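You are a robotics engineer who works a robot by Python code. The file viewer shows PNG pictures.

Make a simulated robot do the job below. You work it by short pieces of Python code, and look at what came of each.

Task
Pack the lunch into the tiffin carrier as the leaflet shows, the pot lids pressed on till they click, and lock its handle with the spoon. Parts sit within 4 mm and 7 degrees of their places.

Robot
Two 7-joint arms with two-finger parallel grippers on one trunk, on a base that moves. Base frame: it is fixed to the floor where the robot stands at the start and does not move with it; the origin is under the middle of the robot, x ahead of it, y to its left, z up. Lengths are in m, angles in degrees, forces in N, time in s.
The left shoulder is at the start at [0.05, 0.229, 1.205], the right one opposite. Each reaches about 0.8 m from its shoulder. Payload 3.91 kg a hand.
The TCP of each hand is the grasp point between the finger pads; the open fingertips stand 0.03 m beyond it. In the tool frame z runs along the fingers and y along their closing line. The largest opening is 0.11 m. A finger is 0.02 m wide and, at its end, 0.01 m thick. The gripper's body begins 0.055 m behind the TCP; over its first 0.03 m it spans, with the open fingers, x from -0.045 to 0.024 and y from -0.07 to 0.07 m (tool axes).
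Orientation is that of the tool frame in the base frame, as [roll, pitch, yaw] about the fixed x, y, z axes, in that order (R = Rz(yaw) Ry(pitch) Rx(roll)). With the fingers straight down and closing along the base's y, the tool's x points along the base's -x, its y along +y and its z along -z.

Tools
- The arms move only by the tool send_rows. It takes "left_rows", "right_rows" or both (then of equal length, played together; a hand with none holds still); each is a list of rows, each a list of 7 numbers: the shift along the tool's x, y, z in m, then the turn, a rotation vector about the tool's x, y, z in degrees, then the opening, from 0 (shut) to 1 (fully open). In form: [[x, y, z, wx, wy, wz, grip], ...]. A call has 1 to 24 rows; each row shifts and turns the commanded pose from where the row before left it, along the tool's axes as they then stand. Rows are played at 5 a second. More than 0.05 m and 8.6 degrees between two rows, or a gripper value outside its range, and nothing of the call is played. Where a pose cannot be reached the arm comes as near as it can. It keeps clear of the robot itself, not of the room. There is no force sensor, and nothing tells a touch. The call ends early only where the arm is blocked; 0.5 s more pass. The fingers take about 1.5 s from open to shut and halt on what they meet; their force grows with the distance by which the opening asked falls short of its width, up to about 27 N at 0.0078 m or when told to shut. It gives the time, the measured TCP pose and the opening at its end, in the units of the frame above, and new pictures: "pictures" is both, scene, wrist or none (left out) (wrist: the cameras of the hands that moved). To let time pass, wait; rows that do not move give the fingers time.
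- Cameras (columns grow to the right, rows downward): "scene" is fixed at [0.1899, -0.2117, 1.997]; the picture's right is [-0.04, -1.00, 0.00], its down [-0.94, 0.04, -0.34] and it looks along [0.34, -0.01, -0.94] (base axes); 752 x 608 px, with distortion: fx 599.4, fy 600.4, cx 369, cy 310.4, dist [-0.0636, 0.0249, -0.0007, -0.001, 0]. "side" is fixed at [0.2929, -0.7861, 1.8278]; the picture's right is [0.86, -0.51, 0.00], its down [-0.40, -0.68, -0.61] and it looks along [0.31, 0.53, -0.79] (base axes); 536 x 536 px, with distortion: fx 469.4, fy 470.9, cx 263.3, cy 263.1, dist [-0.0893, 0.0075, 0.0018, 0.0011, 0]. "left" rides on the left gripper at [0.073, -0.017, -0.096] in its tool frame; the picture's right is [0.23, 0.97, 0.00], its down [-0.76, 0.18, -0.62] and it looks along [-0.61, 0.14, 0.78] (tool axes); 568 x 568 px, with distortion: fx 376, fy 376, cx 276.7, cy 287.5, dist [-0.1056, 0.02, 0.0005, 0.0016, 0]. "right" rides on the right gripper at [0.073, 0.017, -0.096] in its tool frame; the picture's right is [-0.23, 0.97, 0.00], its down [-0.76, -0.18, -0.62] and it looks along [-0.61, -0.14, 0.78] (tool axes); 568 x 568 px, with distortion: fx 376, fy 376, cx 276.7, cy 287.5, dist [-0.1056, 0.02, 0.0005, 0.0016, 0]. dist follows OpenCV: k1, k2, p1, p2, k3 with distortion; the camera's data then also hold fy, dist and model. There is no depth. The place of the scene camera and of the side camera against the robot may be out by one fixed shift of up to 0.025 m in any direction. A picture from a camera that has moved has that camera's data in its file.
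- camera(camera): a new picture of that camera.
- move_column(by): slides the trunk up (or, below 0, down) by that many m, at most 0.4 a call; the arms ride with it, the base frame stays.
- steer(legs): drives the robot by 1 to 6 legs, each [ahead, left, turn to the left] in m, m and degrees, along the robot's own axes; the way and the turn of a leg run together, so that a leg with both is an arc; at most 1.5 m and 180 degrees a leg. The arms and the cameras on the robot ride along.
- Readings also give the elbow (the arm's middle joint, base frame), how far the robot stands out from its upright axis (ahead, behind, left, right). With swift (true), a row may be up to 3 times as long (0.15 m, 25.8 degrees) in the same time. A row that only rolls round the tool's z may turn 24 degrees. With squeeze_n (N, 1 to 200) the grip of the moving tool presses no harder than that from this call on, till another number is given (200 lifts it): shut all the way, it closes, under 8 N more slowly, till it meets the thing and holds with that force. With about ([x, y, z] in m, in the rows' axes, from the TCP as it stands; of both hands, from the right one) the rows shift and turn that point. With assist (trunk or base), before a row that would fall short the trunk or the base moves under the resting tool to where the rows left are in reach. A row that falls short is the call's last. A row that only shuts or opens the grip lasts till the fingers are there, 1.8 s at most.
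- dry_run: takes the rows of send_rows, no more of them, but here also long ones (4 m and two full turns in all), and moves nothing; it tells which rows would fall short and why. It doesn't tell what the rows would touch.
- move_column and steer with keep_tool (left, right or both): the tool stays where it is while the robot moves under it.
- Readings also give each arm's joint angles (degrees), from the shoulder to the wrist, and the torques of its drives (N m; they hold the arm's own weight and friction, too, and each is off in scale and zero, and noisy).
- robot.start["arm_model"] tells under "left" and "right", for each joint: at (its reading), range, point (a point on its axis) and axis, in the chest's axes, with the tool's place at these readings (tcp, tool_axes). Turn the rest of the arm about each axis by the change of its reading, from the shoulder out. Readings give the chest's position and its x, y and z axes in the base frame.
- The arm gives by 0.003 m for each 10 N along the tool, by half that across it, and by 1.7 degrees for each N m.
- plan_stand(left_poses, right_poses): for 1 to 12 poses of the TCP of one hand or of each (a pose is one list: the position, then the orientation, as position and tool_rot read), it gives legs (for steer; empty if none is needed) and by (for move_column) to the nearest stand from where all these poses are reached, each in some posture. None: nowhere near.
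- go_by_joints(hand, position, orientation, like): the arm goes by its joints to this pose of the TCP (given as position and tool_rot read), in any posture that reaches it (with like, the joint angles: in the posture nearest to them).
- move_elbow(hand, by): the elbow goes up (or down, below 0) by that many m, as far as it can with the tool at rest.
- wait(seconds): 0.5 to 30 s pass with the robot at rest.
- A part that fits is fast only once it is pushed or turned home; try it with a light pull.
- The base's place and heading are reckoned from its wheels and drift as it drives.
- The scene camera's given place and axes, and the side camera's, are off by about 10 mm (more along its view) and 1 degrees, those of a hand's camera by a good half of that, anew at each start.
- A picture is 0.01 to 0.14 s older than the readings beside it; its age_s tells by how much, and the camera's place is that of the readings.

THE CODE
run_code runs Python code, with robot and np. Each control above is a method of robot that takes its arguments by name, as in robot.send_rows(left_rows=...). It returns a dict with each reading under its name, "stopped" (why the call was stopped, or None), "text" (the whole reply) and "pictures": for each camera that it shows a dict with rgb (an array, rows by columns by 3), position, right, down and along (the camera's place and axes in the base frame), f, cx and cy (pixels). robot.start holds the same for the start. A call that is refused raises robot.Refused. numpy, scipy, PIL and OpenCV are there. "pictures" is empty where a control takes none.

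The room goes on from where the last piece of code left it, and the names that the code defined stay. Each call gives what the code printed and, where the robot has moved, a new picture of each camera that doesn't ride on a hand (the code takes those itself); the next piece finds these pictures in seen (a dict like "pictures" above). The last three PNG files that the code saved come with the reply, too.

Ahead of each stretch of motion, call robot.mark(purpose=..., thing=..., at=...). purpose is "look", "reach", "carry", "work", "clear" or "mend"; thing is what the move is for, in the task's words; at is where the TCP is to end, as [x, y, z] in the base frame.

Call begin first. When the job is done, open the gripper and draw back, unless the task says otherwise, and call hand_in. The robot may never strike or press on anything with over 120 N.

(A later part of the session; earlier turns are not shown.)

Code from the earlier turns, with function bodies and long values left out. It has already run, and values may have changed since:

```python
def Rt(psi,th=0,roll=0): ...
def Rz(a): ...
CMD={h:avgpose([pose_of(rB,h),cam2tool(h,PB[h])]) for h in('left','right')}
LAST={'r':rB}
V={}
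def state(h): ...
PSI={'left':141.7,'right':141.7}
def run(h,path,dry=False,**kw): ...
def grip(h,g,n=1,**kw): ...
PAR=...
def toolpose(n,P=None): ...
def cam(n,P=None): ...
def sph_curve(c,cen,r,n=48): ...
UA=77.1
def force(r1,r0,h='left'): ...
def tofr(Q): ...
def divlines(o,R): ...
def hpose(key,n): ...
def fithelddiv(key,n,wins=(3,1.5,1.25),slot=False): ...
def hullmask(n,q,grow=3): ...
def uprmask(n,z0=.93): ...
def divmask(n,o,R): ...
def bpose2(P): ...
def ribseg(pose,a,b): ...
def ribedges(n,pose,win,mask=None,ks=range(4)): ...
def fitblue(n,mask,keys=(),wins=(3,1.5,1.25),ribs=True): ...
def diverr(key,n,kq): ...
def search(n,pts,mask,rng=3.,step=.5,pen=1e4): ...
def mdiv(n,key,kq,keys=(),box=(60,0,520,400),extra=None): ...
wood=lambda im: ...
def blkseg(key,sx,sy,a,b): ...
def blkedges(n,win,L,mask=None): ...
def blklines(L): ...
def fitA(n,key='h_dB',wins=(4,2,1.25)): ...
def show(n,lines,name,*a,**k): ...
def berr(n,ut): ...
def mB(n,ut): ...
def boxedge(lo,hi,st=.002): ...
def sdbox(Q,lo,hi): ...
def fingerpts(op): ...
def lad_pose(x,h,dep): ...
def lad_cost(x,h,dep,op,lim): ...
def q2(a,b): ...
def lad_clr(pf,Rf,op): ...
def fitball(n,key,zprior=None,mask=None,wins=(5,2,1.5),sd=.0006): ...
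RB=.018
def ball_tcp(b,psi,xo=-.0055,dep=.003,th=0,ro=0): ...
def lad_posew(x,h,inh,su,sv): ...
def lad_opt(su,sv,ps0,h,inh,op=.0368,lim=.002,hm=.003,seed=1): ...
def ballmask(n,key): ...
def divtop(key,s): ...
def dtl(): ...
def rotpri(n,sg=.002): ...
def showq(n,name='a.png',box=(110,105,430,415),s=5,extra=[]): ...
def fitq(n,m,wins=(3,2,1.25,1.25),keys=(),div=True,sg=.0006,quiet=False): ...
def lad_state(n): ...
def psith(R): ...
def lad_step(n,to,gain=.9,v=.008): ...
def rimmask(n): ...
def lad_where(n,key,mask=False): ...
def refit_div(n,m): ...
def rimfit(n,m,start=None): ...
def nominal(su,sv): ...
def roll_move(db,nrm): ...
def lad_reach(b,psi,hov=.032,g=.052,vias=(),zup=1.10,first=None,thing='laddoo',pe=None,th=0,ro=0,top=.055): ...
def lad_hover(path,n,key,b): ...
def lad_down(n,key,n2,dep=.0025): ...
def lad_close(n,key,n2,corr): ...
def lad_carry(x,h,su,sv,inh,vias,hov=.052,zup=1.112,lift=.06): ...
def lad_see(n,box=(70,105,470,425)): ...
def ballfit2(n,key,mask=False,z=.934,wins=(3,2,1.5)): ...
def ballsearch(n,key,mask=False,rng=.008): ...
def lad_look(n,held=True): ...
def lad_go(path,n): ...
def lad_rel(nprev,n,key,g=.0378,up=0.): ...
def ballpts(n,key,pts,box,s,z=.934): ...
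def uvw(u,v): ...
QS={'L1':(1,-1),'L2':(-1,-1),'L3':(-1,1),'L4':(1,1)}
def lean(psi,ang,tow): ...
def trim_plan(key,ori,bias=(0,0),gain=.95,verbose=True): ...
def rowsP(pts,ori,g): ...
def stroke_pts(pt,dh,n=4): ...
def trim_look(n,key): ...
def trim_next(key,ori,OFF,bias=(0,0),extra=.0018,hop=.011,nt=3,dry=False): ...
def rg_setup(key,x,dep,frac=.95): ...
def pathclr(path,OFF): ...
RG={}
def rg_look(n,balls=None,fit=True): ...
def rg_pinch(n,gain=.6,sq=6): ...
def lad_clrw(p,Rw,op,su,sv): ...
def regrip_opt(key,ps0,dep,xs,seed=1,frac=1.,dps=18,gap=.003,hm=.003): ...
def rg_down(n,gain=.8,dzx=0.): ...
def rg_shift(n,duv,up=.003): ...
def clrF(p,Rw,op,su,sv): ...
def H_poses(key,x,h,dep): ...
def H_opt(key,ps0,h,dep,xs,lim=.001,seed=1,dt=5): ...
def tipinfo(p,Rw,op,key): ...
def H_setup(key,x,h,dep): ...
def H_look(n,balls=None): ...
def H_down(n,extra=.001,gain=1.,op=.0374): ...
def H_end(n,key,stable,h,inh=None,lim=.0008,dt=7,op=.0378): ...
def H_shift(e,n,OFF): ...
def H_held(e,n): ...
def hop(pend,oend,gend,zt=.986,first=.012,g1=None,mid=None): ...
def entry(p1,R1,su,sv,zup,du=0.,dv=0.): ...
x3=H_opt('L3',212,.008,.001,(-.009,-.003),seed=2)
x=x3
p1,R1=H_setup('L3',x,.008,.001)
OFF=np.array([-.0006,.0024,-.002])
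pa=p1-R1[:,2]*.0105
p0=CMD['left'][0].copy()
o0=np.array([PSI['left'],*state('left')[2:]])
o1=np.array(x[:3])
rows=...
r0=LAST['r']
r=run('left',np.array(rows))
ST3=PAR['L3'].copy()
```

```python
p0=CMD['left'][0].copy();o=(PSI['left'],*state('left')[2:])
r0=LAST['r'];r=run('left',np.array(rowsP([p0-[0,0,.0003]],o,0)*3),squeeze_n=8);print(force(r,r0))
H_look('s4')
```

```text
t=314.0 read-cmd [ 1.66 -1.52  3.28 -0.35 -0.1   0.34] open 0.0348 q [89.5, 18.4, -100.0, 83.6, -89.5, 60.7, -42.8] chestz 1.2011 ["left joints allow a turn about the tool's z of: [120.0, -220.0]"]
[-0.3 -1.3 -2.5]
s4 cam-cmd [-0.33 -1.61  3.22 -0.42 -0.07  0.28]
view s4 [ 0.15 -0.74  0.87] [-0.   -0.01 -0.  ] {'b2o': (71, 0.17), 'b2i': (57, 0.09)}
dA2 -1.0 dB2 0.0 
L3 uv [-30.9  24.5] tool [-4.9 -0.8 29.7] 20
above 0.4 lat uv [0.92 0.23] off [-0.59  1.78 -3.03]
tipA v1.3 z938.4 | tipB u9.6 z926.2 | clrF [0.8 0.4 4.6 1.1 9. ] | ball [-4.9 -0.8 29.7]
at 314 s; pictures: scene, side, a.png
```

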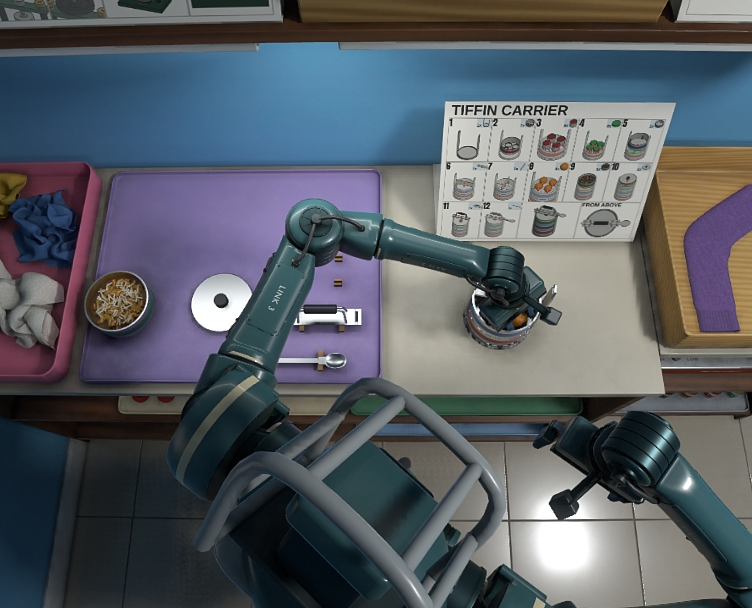

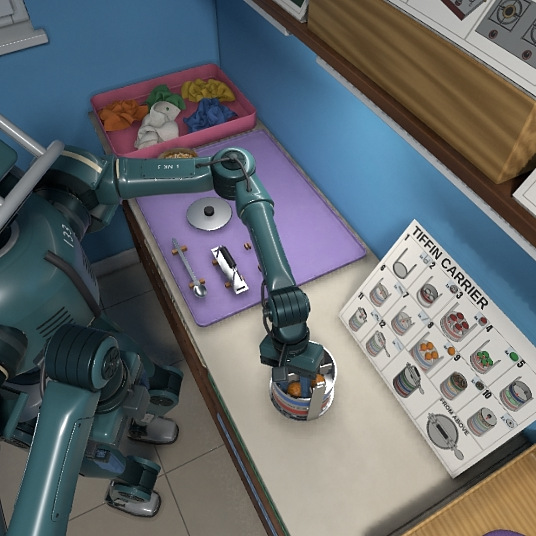

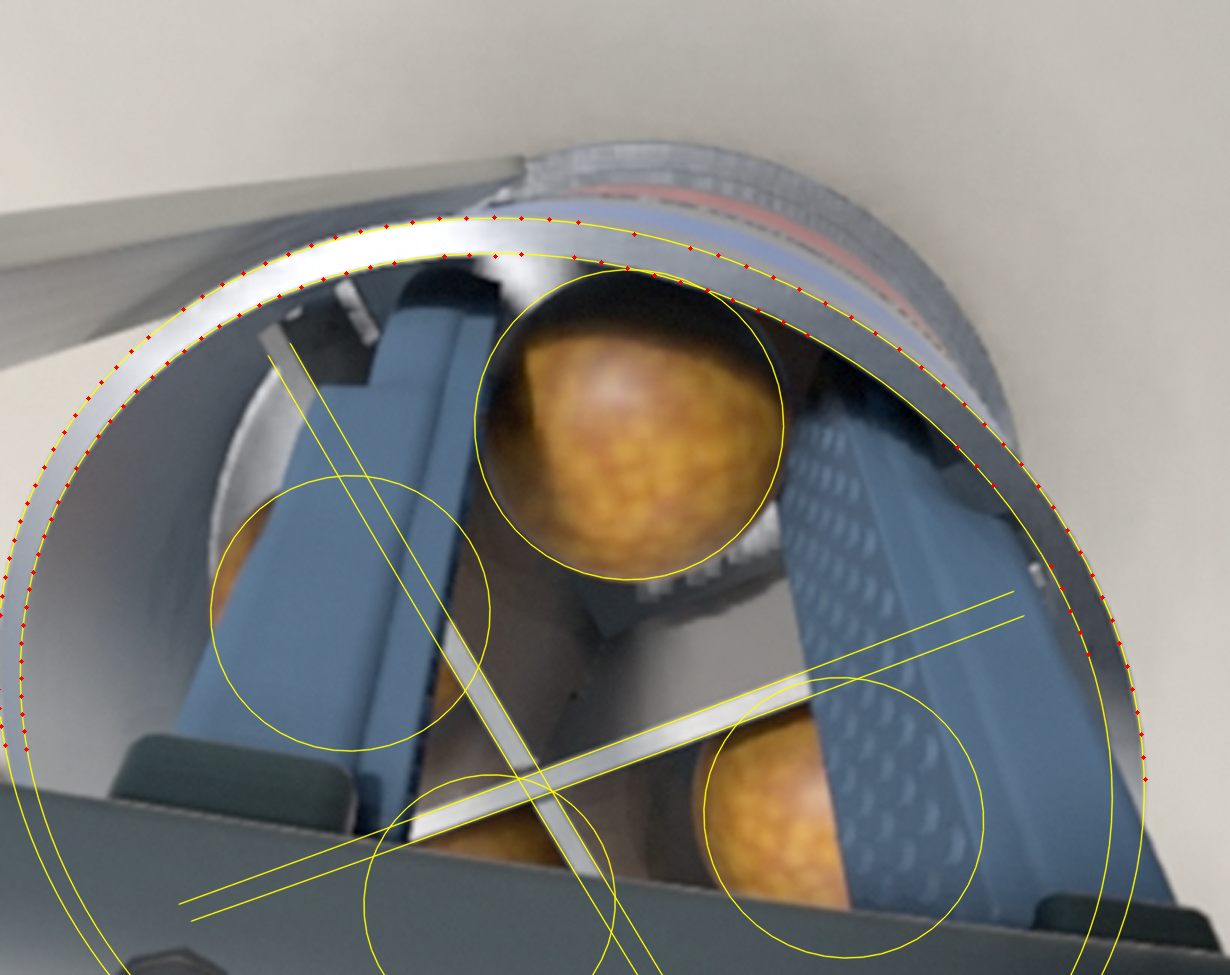

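```python
p,Rw=toolpose('s4');inh=np.array([-.0051,0,.0298]);PAR['L3']=p+Rw@inh
print((tofr(PAR['L3'][None])[0]*1000).round(1),(tofr(ST3[None])[0]*1000).round(1),(tofr(nominal(-1,1)[None])[0]*1000).round(1))
E={}
for h in(.003,.005,.007):
    E[h]=H_end('s4','L3',ST3,h,inh=inh)
```

```text
[-29.3  25.5 933.7] [-29.4  25.8 934.1] [-24.3  25.8 934. ]
0.003 [ 1.7  4.5 -4.  -0.3  0.7] ball [-26.4  26.4 937. ] rock [1.9 0.2] tipA v0.9 z940.5 | tipB u5.3 z931.5 | clrF [0.4 0.4 6.1 0.4 2.5] 
0.005 [ 1.3  4.8 -2.2 -0.7  0.3] ball [-26.6  26.4 939. ] rock [ 1.6 -0.3] tipA v1.1 z943.4 | tipB u5.5 z932.7 | clrF [0.5 0.5 7.4 0.5 2.5] 
0.007 [ 0.7  4.5 -2.6 -0.7  0.4] ball [-26.5  26.4 941. ] rock [ 1.6 -0.2] tipA v1.2 z945.2 | tipB u5.2 z934.9 | clrF [0.7 0.7 7.3 0.7 2.5]
at 314 s; pictures: none, as the robot has not moved
```

```python
e=E[.005]
H_shift(e,'s5',np.array([-.0003,.0026,-.0006]))
```

```text
t=315.2 read-cmd [-0.31 -2.24  2.19  0.22 -0.09 -0.01] open 0.0351 q [91.7, 15.3, -101.1, 81.6, -88.9, 65.9, -41.1] chestz 1.2011 ["left joints allow a turn about the tool's z of: [130.0, -210.0]"]
[ 0.1  0.3 -3.6]
s5 cam-cmd [-0.4  -2.75  1.26  0.12  0.12 -0.03]
view s5 [ 0.8  -0.97  0.03] [-0.  0. -0.] {'b2o': (72, 0.12), 'b2i': (56, 0.1)}
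dA2 -1.0 dB2 0.0 
above 6.6 lat uv [0.96 0.42] off [-0.57  2.64 -1.18]
tipA v1.8 z943.7 | tipB u6.3 z933.5 | clrF [1.3 1.4 8.8 1.4 2.7] | ball [-4.4 -1.2 36.2]
in hand [-3.9 -0.1 28.2] ball [-28.1  26.3   7.3] will rest at [-26.5  26. ]
at 315 s; pictures: scene, side, a.png
```

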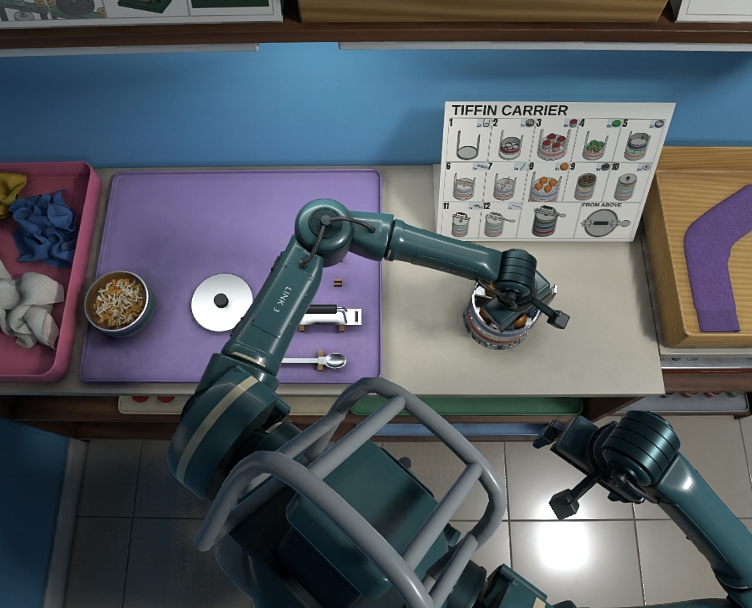

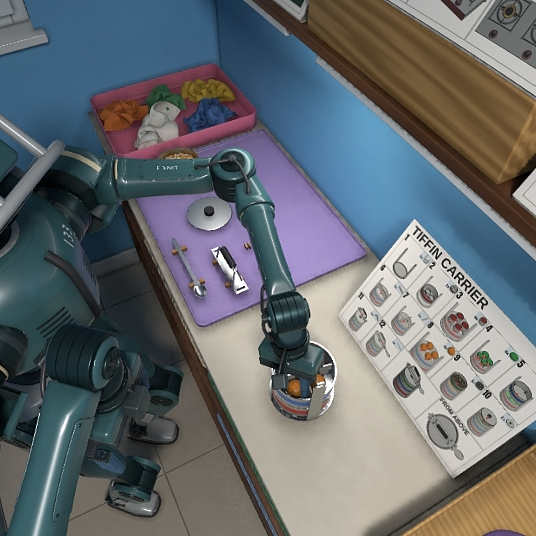

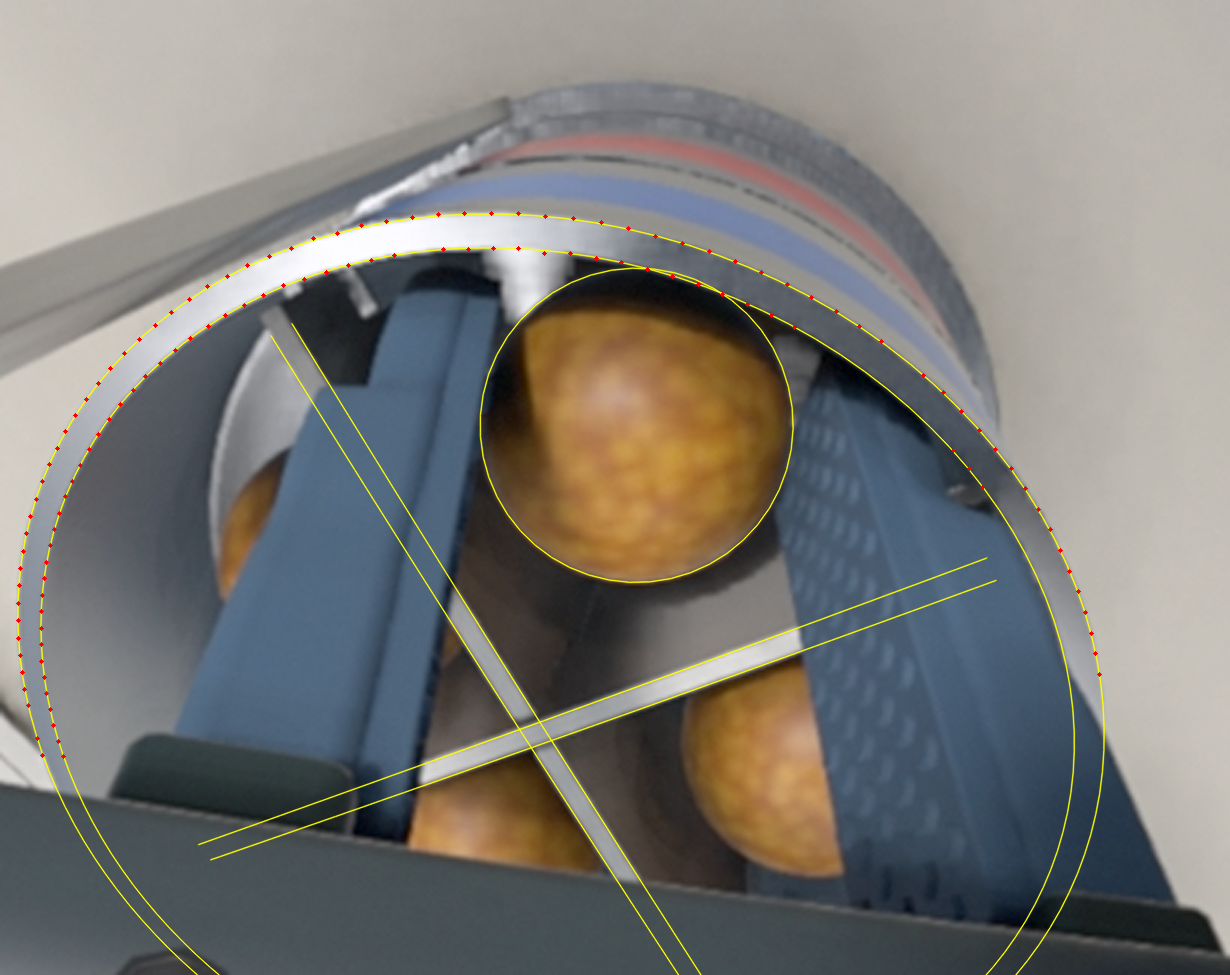

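```python
r0=LAST['r'];r=grip('left',.0381);print(force(r,r0))
PAR['L3']=e['rest'].copy()
H_look('s6')
print(((PAR['L3']-PAR['blue2'])@Rz(np.degrees(PAR['byaw2'][0]))*1000).round(1))
```

```text
t=315.8 read-cmd [-0.11 -2.24  2.29  0.22 -0.09 -0.01] open 0.0383 q [91.7, 15.2, -101.1, 81.5, -88.9, 66.0, -41.1] chestz 1.2011 ["left joints allow a turn about the tool's z of: [130.0, -210.0]"]
[ 1.  -0.3  0.1]
s6 cam-cmd [-0.27 -2.7   1.28  0.14  0.1  -0.01]
view s6 [ 0.85 -0.97  0.07] [-0.  0. -0.] {'b2o': (68, 0.09), 'b2i': (52, 0.11)}
dA2 -1.0 dB2 0.0 
L3 uv [-25.1  27.5] tool [-6.3  4.1 34.7] 17
above 6.4 lat uv [-4.18 -2.16] off [-0.73  2.61 -1.26]
tipA v0.5 z944.1 | tipB u5.2 z933.3 | clrF [-0.1  0.3  7.3  0.8  2.9] | ball [-6.3  4.1 34.7]
[-25.1  27.5 -27. ]
at 316 s; pictures: scene, side, a.png
```

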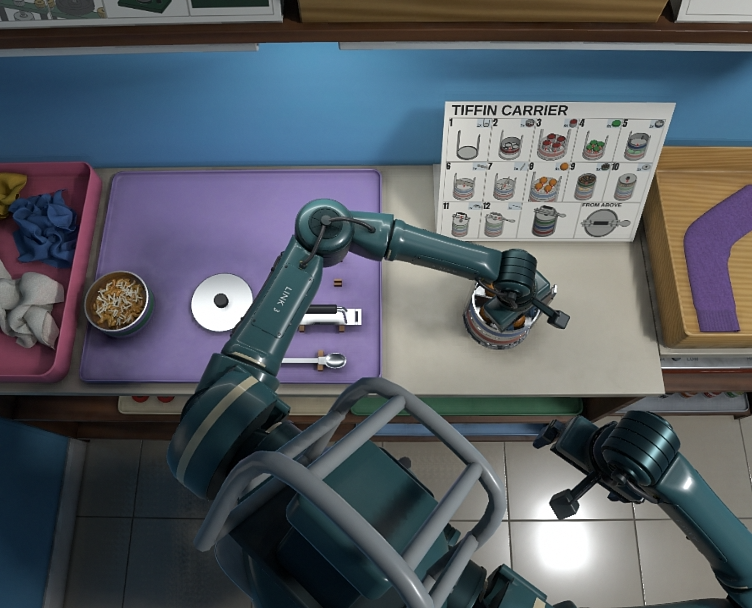

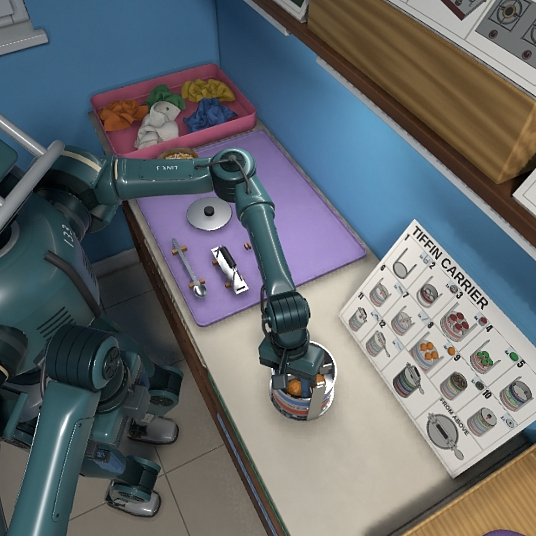

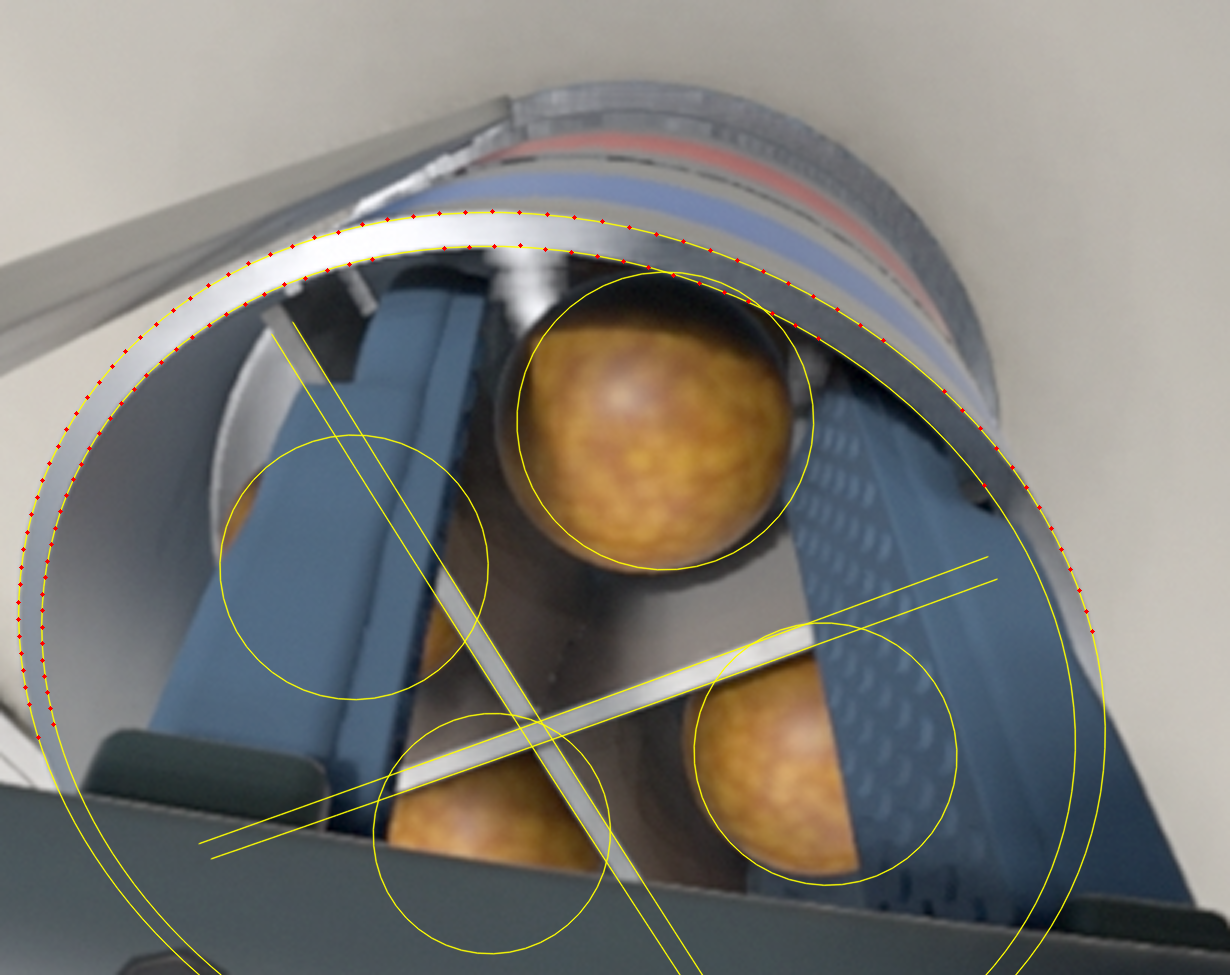

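```python
ballpts('s6','L3',[(496,420),(508,480),(541,530),(590,563),(645,574),(700,563),(750,528),(783,478),(794,420),(527,330),(556,300)],(70,100),3)
showq('s6','a.png',box=(190,160,370,320),s=7,extra=[sph_curve(cam('s6'),PAR['L3'],RB)])
print([k for k in V if k[0] in 'mnopq'])
```

```text
L3 uv [-25.7  25.1] tool [-7.5  1.9 34.8]
['m0', 'm1', 'm2', 'm3', 'm4', 'm5', 'm6', 'm7', 'm8', 'n0', 'n1', 'n2', 'n3', 'n4', 'n5', 'n6', 'n7', 'n8', 'n9', 'n10', 'n11', 'o0', 'o1', 'o2', 'o3', 'o4', 'o5', 'o6', 'p0', 'p1', 'p2', 'p3', 'p4', 'p5', 'p6', 'q0', 'q1', 'q2', 'q3', 'q4', 'q5', 'q6', 'q7', 'q8', 'q9', 'q10', 'q11', 'q12', 'q13', 'q14', 'q15', 'q16', 'q17', 'q18', 'q19', 'q20']
at 316 s; pictures: a.png
```

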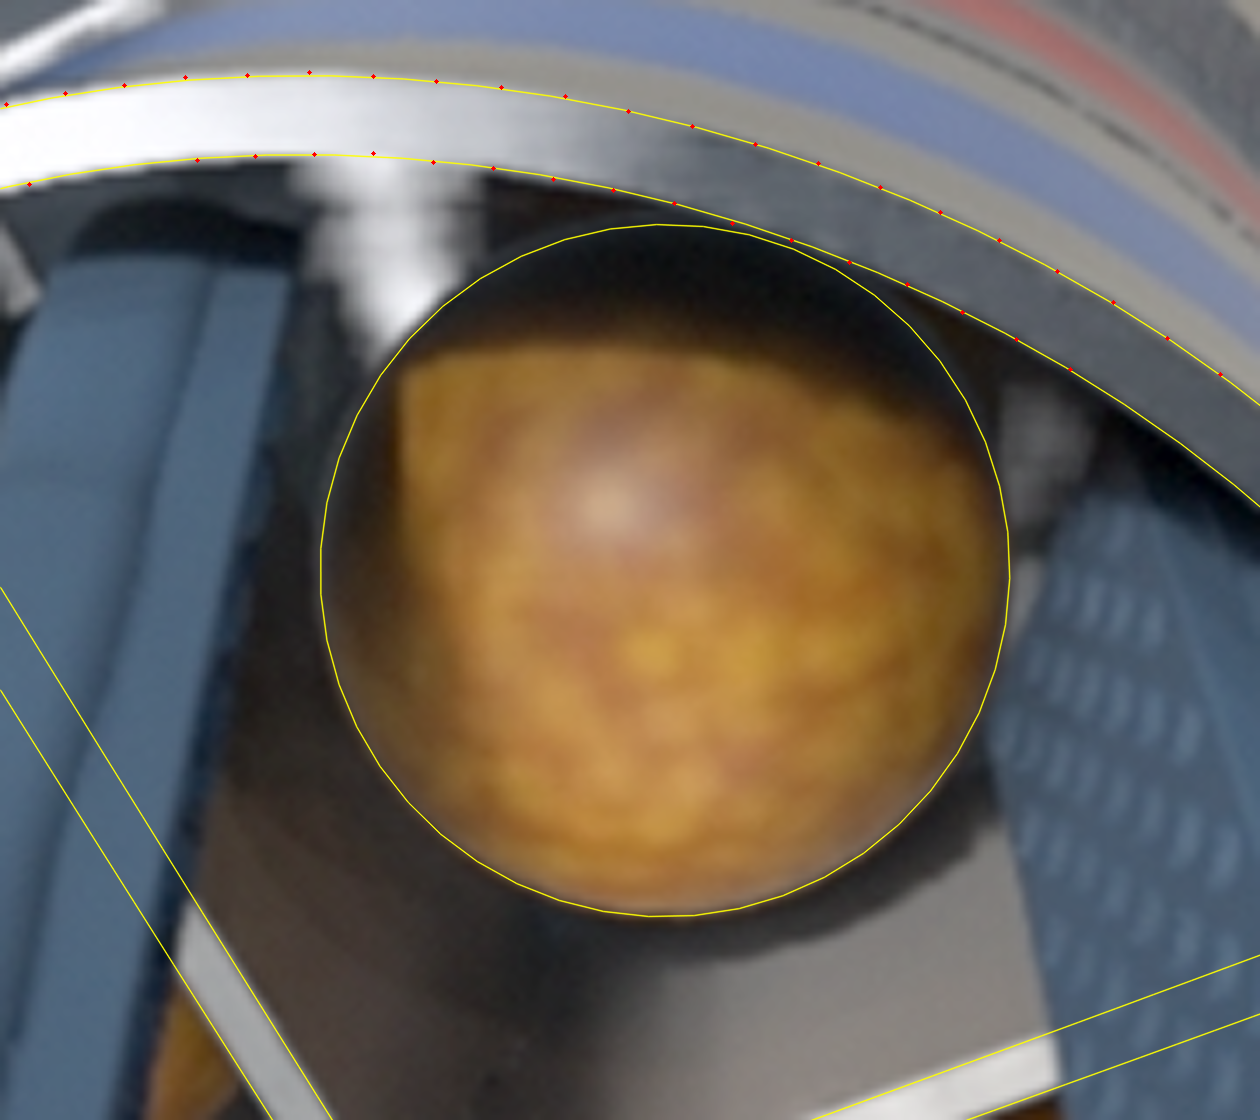

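```python
L2now=PAR['L2'].copy()
PAR['L2']=uvw(-.0328,-.027)
x2=H_opt('L2',302,.005,.001,(-.011,-.002),seed=2)
PAR['L2']=L2now.copy()
def roll_plan(key,ori,db,bias=(0,0)):
    Rw=Rt(*ori);su,sv=QS[key];nrm=-Rw[:,2];dh=roll_move(db,nrm);rel=(db-dh)@Rw
    pt=PAR[key]-Rw@np.r_[-rel[:2]/2+bias,.048]
    print(np.round(ori,1),'touch',(lad_clrw(pt,Rw,0.,su,sv)*1000).round(1),'end',(lad_clrw(pt+dh,Rw,0.,su,sv)*1000).round(1),'rel',(rel*1000).round(1))
    return pt,dh
db=(uvw(-.0328,-.027)-L2now)*[1,1,0];db*=.008/np.linalg.norm(db)
for ang,tow in((0,UA),(6,UA),(10,UA),(10,UA+45),(14,UA+45),(10,UA+20),(14,UA+20),(14,UA)):
    print(ang,tow-UA,end=' ');roll_plan('L2',lean(302,ang,tow),db)
```

```text
L2 0.005 0.001 [298.6 -13.5 -11.7  -2.7  -1.2   4.9   3.    0.4   0.9] start [ 0.   0.2  2.3 -0.5  5.7] end [-0.4 -0.4  7.   1.3  2.7]
0 0.0 [302.  -0.   0.] touch [ 1.5  5.6 26.5 21.6 -8. ] end [11.2 18.2 24.5  5.8 -8. ] rel [-7.9 -1.1  0. ]
6 0.0 [302.   -4.3  -4.2] touch [ 1.3  3.7 28.4 23.4 -0.7] end [11.1 16.2 26.1  7.6 -3.7] rel [-7.9 -1.1 -0. ]
10 0.0 [302.   -7.1  -7. ] touch [ 1.2  2.2 28.4 24.6  6.2] end [11.1 14.7 27.1  8.8 -0.2] rel [-7.9 -1.1 -0. ]
10 45.0 [302. -10.   0.] touch [-0.9  3.3 27.5 24.6  6.1] end [ 8.8 15.9 24.6  9.  -6.2] rel [-7.9 -1.1 -0. ]
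14 45.0 [302. -14.   0.] touch [-1.8  2.3 27.9 25.9 13.3] end [ 7.8 14.8 24.7 10.4 -1.9] rel [-7.9 -1.1  0. ]
10 20.0 [302.   -9.1  -4.2] touch [ 0.1  2.5 28.8 24.9  5.4] end [10.  15.  26.1  9.2 -2.4] rel [-7.9 -1.1 -0. ]
14 20.0 [302.  -12.7  -5.8] touch [-0.3  1.  29.4 26.3 13.1] end [ 9.5 13.5 26.8 10.7  0.8] rel [-7.9 -1.1  0. ]
14 0.0 [302.  -10.   -9.8] touch [ 1.2  0.7 27.7 25.2 11.8] end [11.  13.1 28.2 10.2  4. ] rel [-7.8 -1.1  0. ]
at 316 s; pictures: none, as the robot has not moved
```

```python
oL2=np.array(lean(302,13,UA));pt,dh=roll_plan('L2',oL2,db,bias=np.array([-.001,-.0005]))
OFF=np.array([.0005,.003,-.002])
path=hop(pt+[0,0,.006]+OFF,oL2,0.,g1=.036)
pathclr(path,np.array([-.0007,.0026,-.0013]));print(path.round(4));run('left',path,dry=True)
```

```text
[302.   -9.3  -9.1] touch [ 1.6  2.2 28.2 24.3 11.2] end [11.4 14.6 27.5  8.8  2.8] rel [-7.8 -1.1 -0. ]
wall/body [0.8 2.8] dividers 2.0 balls [15.3  5.3  3.2 20.3] rows 15
[[  0.5319  -0.4941   0.9783 213.193   -8.9951  10.8373   0.0381]
 [  0.532   -0.4941   1.     213.2994  -8.9867  10.8125   0.0365]
 [  0.5353  -0.4946   1.0086 219.382   -8.5058   9.3979   0.031 ]
 [  0.5397  -0.4952   1.0105 227.2148  -7.8866   7.5762   0.0246]
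 [  0.544   -0.4959   1.0124 235.0477  -7.2674   5.7545   0.0183]
 [  0.5483  -0.4965   1.0143 242.8805  -6.6482   3.9328   0.0119]
 [  0.5527  -0.4971   1.0162 250.7133  -6.0289   2.1111   0.0056]
 [  0.5571  -0.4975   1.0172 258.5652  -5.7054   0.3126   0.0007]
 [  0.5617  -0.4968   1.0157 266.4252  -6.2409  -1.4078   0.    ]
 [  0.5663  -0.496    1.0139 274.2795  -6.9135  -3.1142   0.    ]
 [  0.5709  -0.4952   1.012  282.1339  -7.5862  -4.8205   0.    ]
 [  0.5755  -0.4945   1.0101 289.9883  -8.2589  -6.5269   0.    ]
 [  0.58    -0.4937   1.0083 297.5603  -8.9073  -8.1719   0.    ]
 [  0.5826  -0.4933   0.9989 301.9442  -9.2828  -9.1243   0.    ]
 [  0.5826  -0.4933   0.9843 302.      -9.2875  -9.1365   0.    ]]
every row is in reach
at 316 s; pictures: scene, side
```

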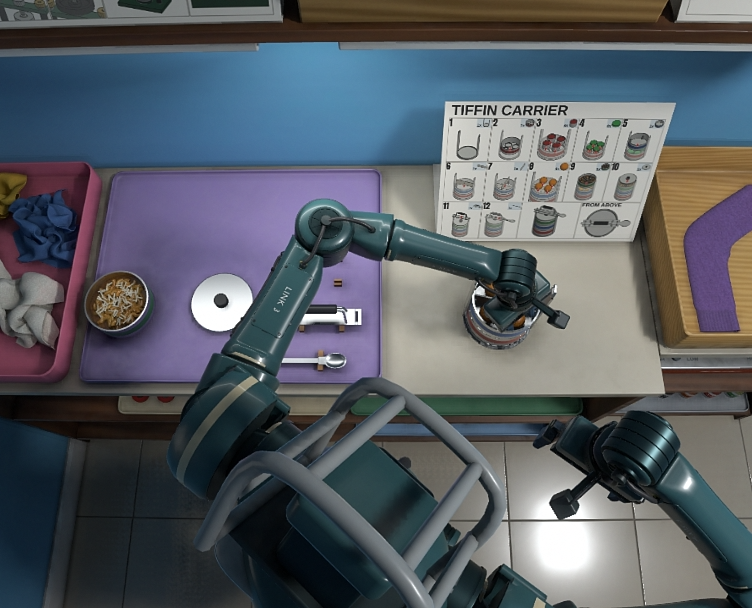

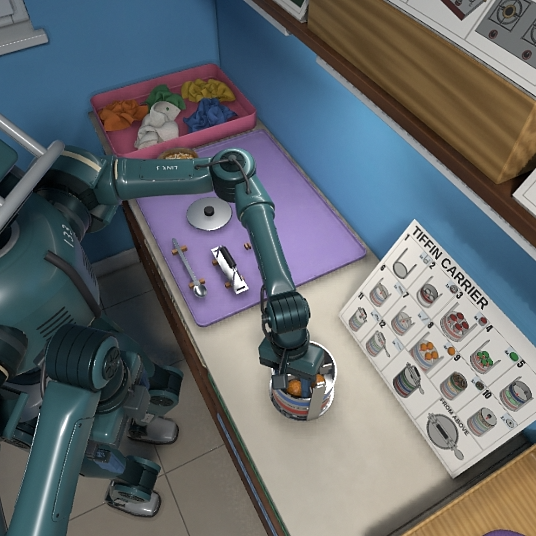

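```python
robot.mark(purpose='mend',thing='laddoo',at=[float(v) for v in pt])
r0=LAST['r'];r=run('left',path);print(force(r,r0))
RG['key']='L2'
H_look('s7',['L2','L1'])
```

```text
t=319.2 read-cmd [-0.81 -2.84  1.61 -0.06  0.27 -0.04] open 0.0003 q [94.6, 15.9, -102.7, 72.2, -79.8, 67.7, 34.2] chestz 1.1991 ["left joints allow a turn about the tool's z of: [200.0, -140.0]"]
[-2.   0.7 -0.1]
s7 cam-cmd [-0.62 -2.77  0.84 -0.08  0.03  0.  ]
view s7 [ 1.03 -0.18  0.58] [-0.  0. -0.] {'b2o': (103, 0.13), 'b2i': (102, 0.11)}
dA2 -1.4 dB2 -0.2 
L2 uv [-24.2 -20.9] tool [ 2.6  0.  53.5] 48
L1 uv [ 22.5 -27.2] tool [-24.6 -36.9  42.9] 83
above 22.5 lat uv [3.48 5.71] off [-0.55  2.05 -1.39]
tipA v4.6 z956.5 | tipB u3.2 z953.2 | clrF [ 6.7  3.3 30.  24.1 14.3] | ball [ 2.6  0.  53.5]
at 319 s; pictures: scene, side, a.png
```

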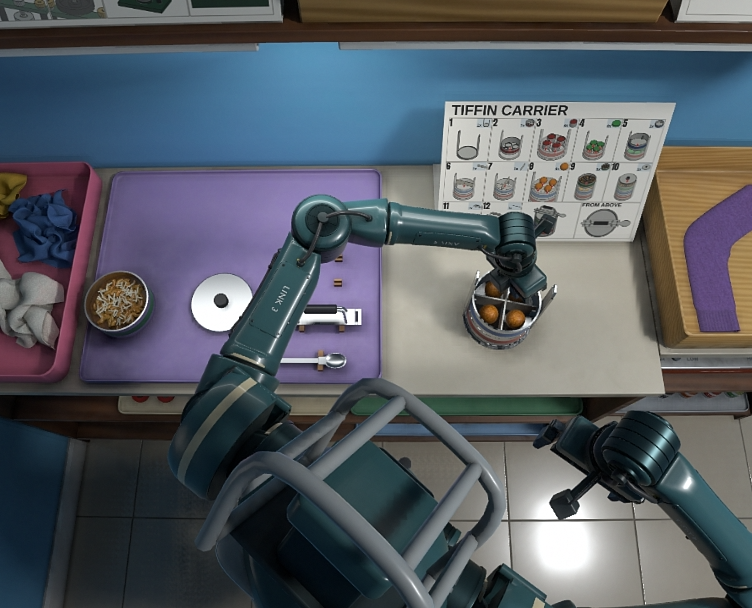

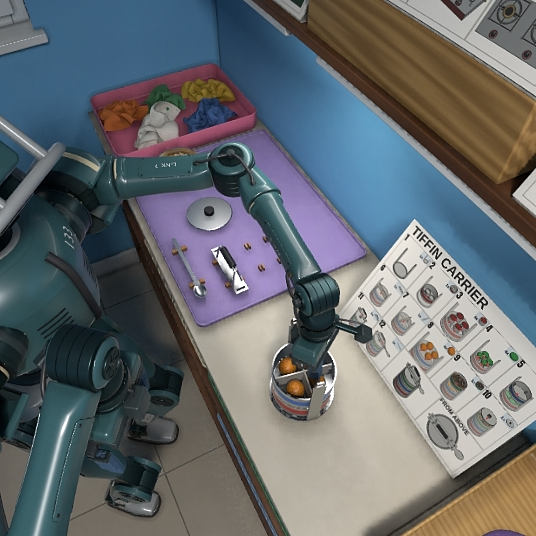

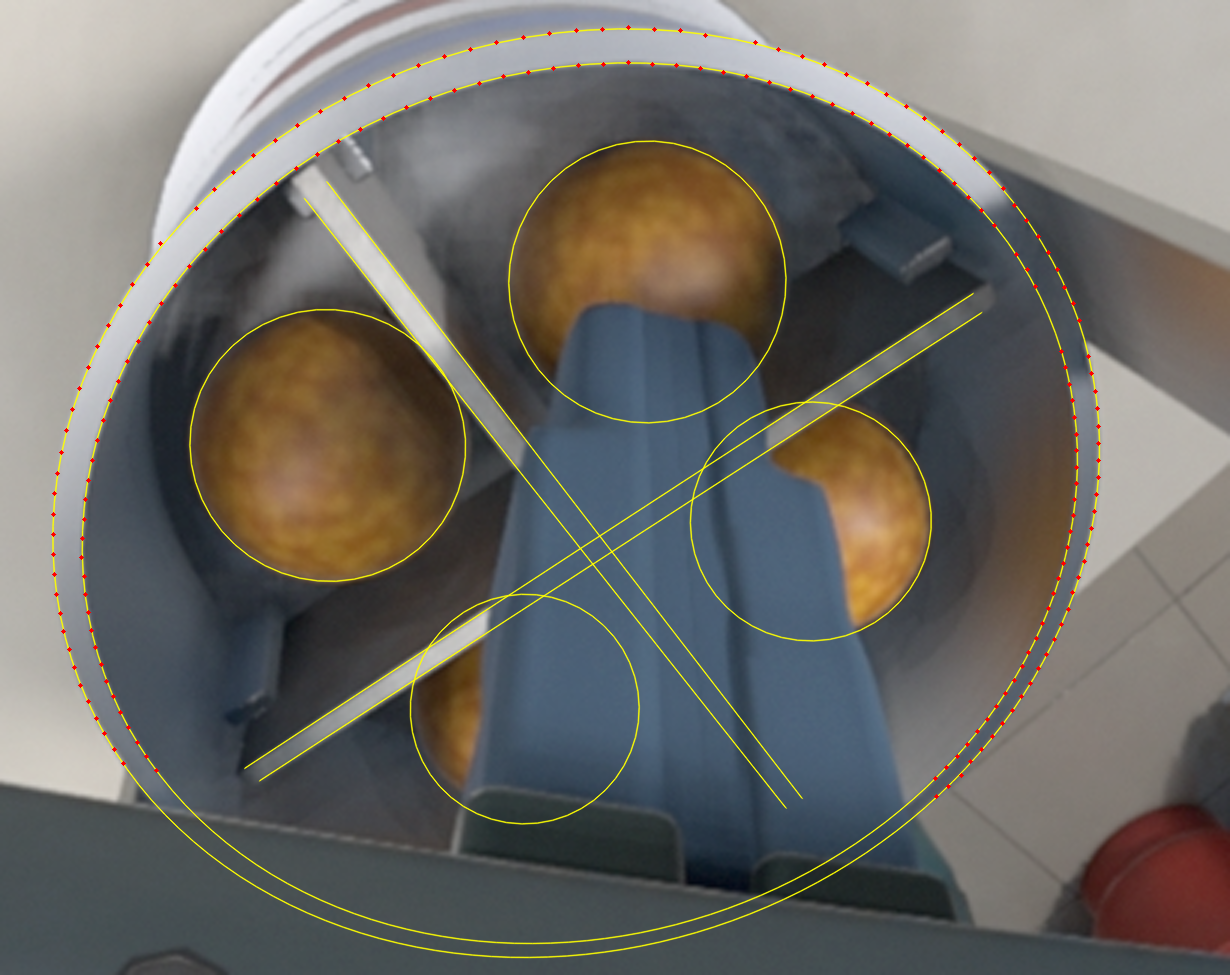

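```python
L2now=PAR['L2'].copy()
db=(uvw(-.0328,-.0275)-L2now)*[1,1,0];db*=.0078/np.linalg.norm(db)
pt,dh=roll_plan('L2',oL2,db,bias=np.array([-.001,-.0005]))
OFF=np.array([-.0005,.0021,-.0028]);dh2=dh*(1+.0012/np.linalg.norm(dh[:2]));ptc=pt+OFF
print(((ptc-CMD['left'][0])*1000).round(1),(dh2*1000).round(1))
pts=[ptc+[0,0,.003],ptc]+stroke_pts(ptc,dh2,5)
r0=LAST['r'];r=run('left',np.array(rowsP(pts,oL2,0)));print(force(r,r0))
PAR['L2']=L2now+db
H_look('s8',['L2'])
```

```text
[302.   -9.3  -9.1] touch [ 1.8  2.  27.7 23.7 11.3] end [11.3 14.1 27.9  8.8  2.9] rel [-7.6 -1.1  0. ]
[-0.4 -1.  -6.7] [  6.6 -15.2   1.5]
t=321.0 read-cmd [ 1.06 -2.8   2.43 -0.13 -0.01  0.09] open 0.0003 q [92.8, 12.4, -102.5, 65.5, -79.4, 67.6, 30.9] chestz 1.203 ["left joints allow a turn about the tool's z of: [200.0, -140.0]"]
[0.4 1.1 4.8]
s8 cam-cmd [ 0.6  -2.68  2.9  -0.19  0.04  0.05]
view s8 [ 1.45 -0.15  0.96] [-0.    0.01 -0.  ] {'b2o': (86, 0.17), 'b2i': (89, 0.1)}
dA2 -1.6 dB2 -0.2 
L2 uv [-28.3 -22.2] tool [-10.6   1.   47.5] 15
above 18.7 lat uv [-5.13 -4.19] off [-2.    1.97 -2.73]
tipA v16.1 z952.6 | tipB u17.0 z949.4 | clrF [15.6 15.6 27.7  7.2  2.9] | ball [-10.6   1.   47.5]
at 321 s; pictures: scene, side, a.png
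```

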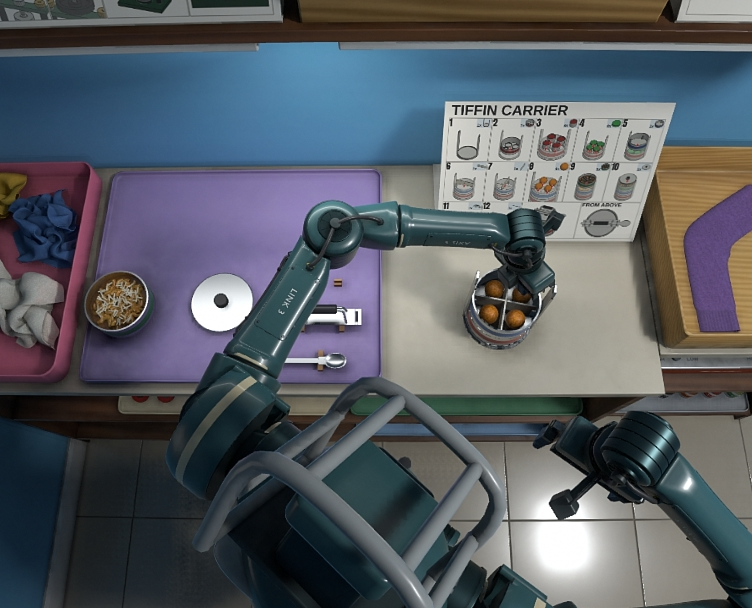

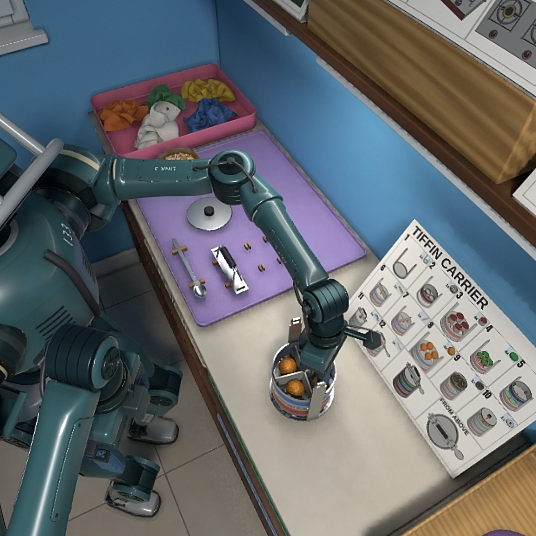

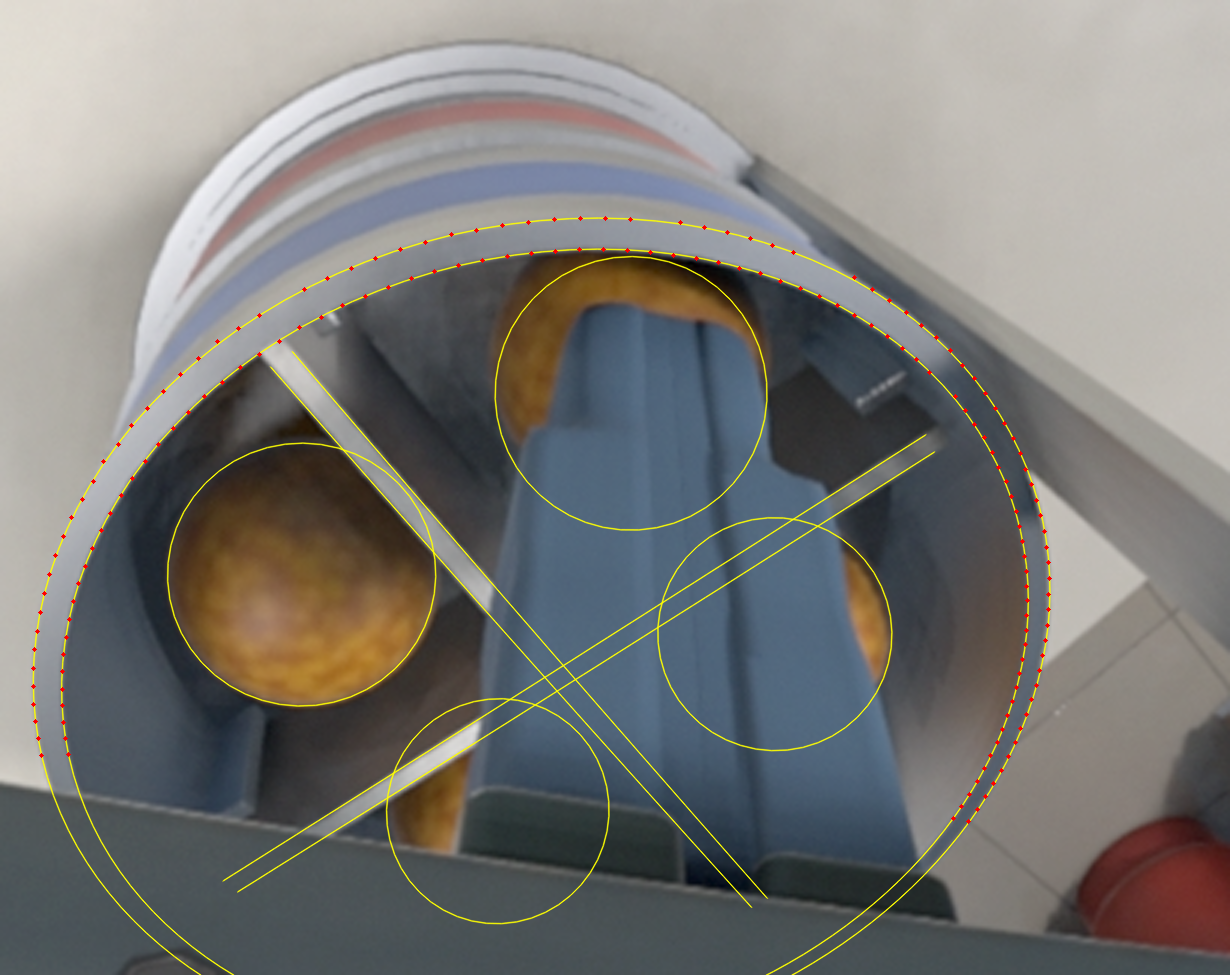

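```python
ballpts('s8','L2',[(491,362),(498,310),(520,272),(503,420),(767,345),(752,290)],(70,100),3)
PAR['L2']=uvw(-.0328,-.0273)
p1,R1=H_setup('L2',x2,.005,.001)
pe=entry(p1,R1,-1,-1,.014)+np.array([-.001,.002,-.0008])
p0=CMD['left'][0].copy();o0=oL2.copy();o1=np.array(x2[:3])
rows=rowsP([p0+[0,0,z] for z in(.001,.002,.0035,.006)],o0,0)
pu=p0+[0,0,.010]
for s,g in((0,.008),(.4,.02),(.8,.028),(1,.028)): rows.append(np.r_[pu+(pe-pu)*s,o0+(o1-o0)*s,g])
path=np.array(rows);print(path.round(4));pathclr(path[3:],np.array([-.001,.002,-.001]))
```

```text
L2 uv [-30.8 -26.6] tool [-5.8 -0.4 48. ]
[[  0.5888  -0.5095   0.9801 302.      -9.2875  -9.1365   0.    ]
 [  0.5888  -0.5095   0.9811 302.      -9.2875  -9.1365   0.    ]
 [  0.5888  -0.5095   0.9826 302.      -9.2875  -9.1365   0.    ]
 [  0.5888  -0.5095   0.9851 302.      -9.2875  -9.1365   0.    ]
 [  0.5888  -0.5095   0.9891 302.      -9.2875  -9.1365   0.008 ]
 [  0.589   -0.5079   0.9905 300.6223 -10.9886 -10.174    0.02  ]
 [  0.5892  -0.5063   0.9919 299.2445 -12.6896 -11.2116   0.028 ]
 [  0.5893  -0.5055   0.9926 298.5556 -13.5401 -11.7303   0.028 ]]
wall/body [3.7 6.9] dividers 8.4 balls [22.   4.6 27.7 55.6] rows 5
at 321 s; pictures: none, as the robot has not moved
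```

```python
r0=LAST['r'];r=run('left',path);print(force(r,r0))
H_look('s9',['L2'])
```

```text
t=322.8 read-cmd [ 0.15 -0.65 -0.26 -0.22  0.07  0.  ] open 0.0277 q [93.1, 16.9, -100.9, 71.4, -80.2, 63.9, 28.2] chestz 1.203 ["left joints allow a turn about the tool's z of: [200.0, -150.0]"]
[ 0.6 -1.8 -5. ]
s9 cam-cmd [-0.23 -1.36  0.91 -0.25  0.1   0.09]
view s9 [ 0.78 -0.56  0.63] [-0. -0. -0.] {'b2o': (72, 0.16), 'b2i': (75, 0.12)}
dA2 -1.4 dB2 0.2 
L2 uv [-32.8 -27. ] tool [-5.5 -2.6 60.6] 27
above 31.2 lat uv [-3.89  0.14] off [-0.75  1.23 -0.85]
tipA v4.0 z967.3 | tipB u6.7 z957.8 | clrF [16.4  9.  23.9  4.5 18.9] | ball [-5.5 -2.6 60.6]
at 323 s; pictures: scene, side, a.png
```

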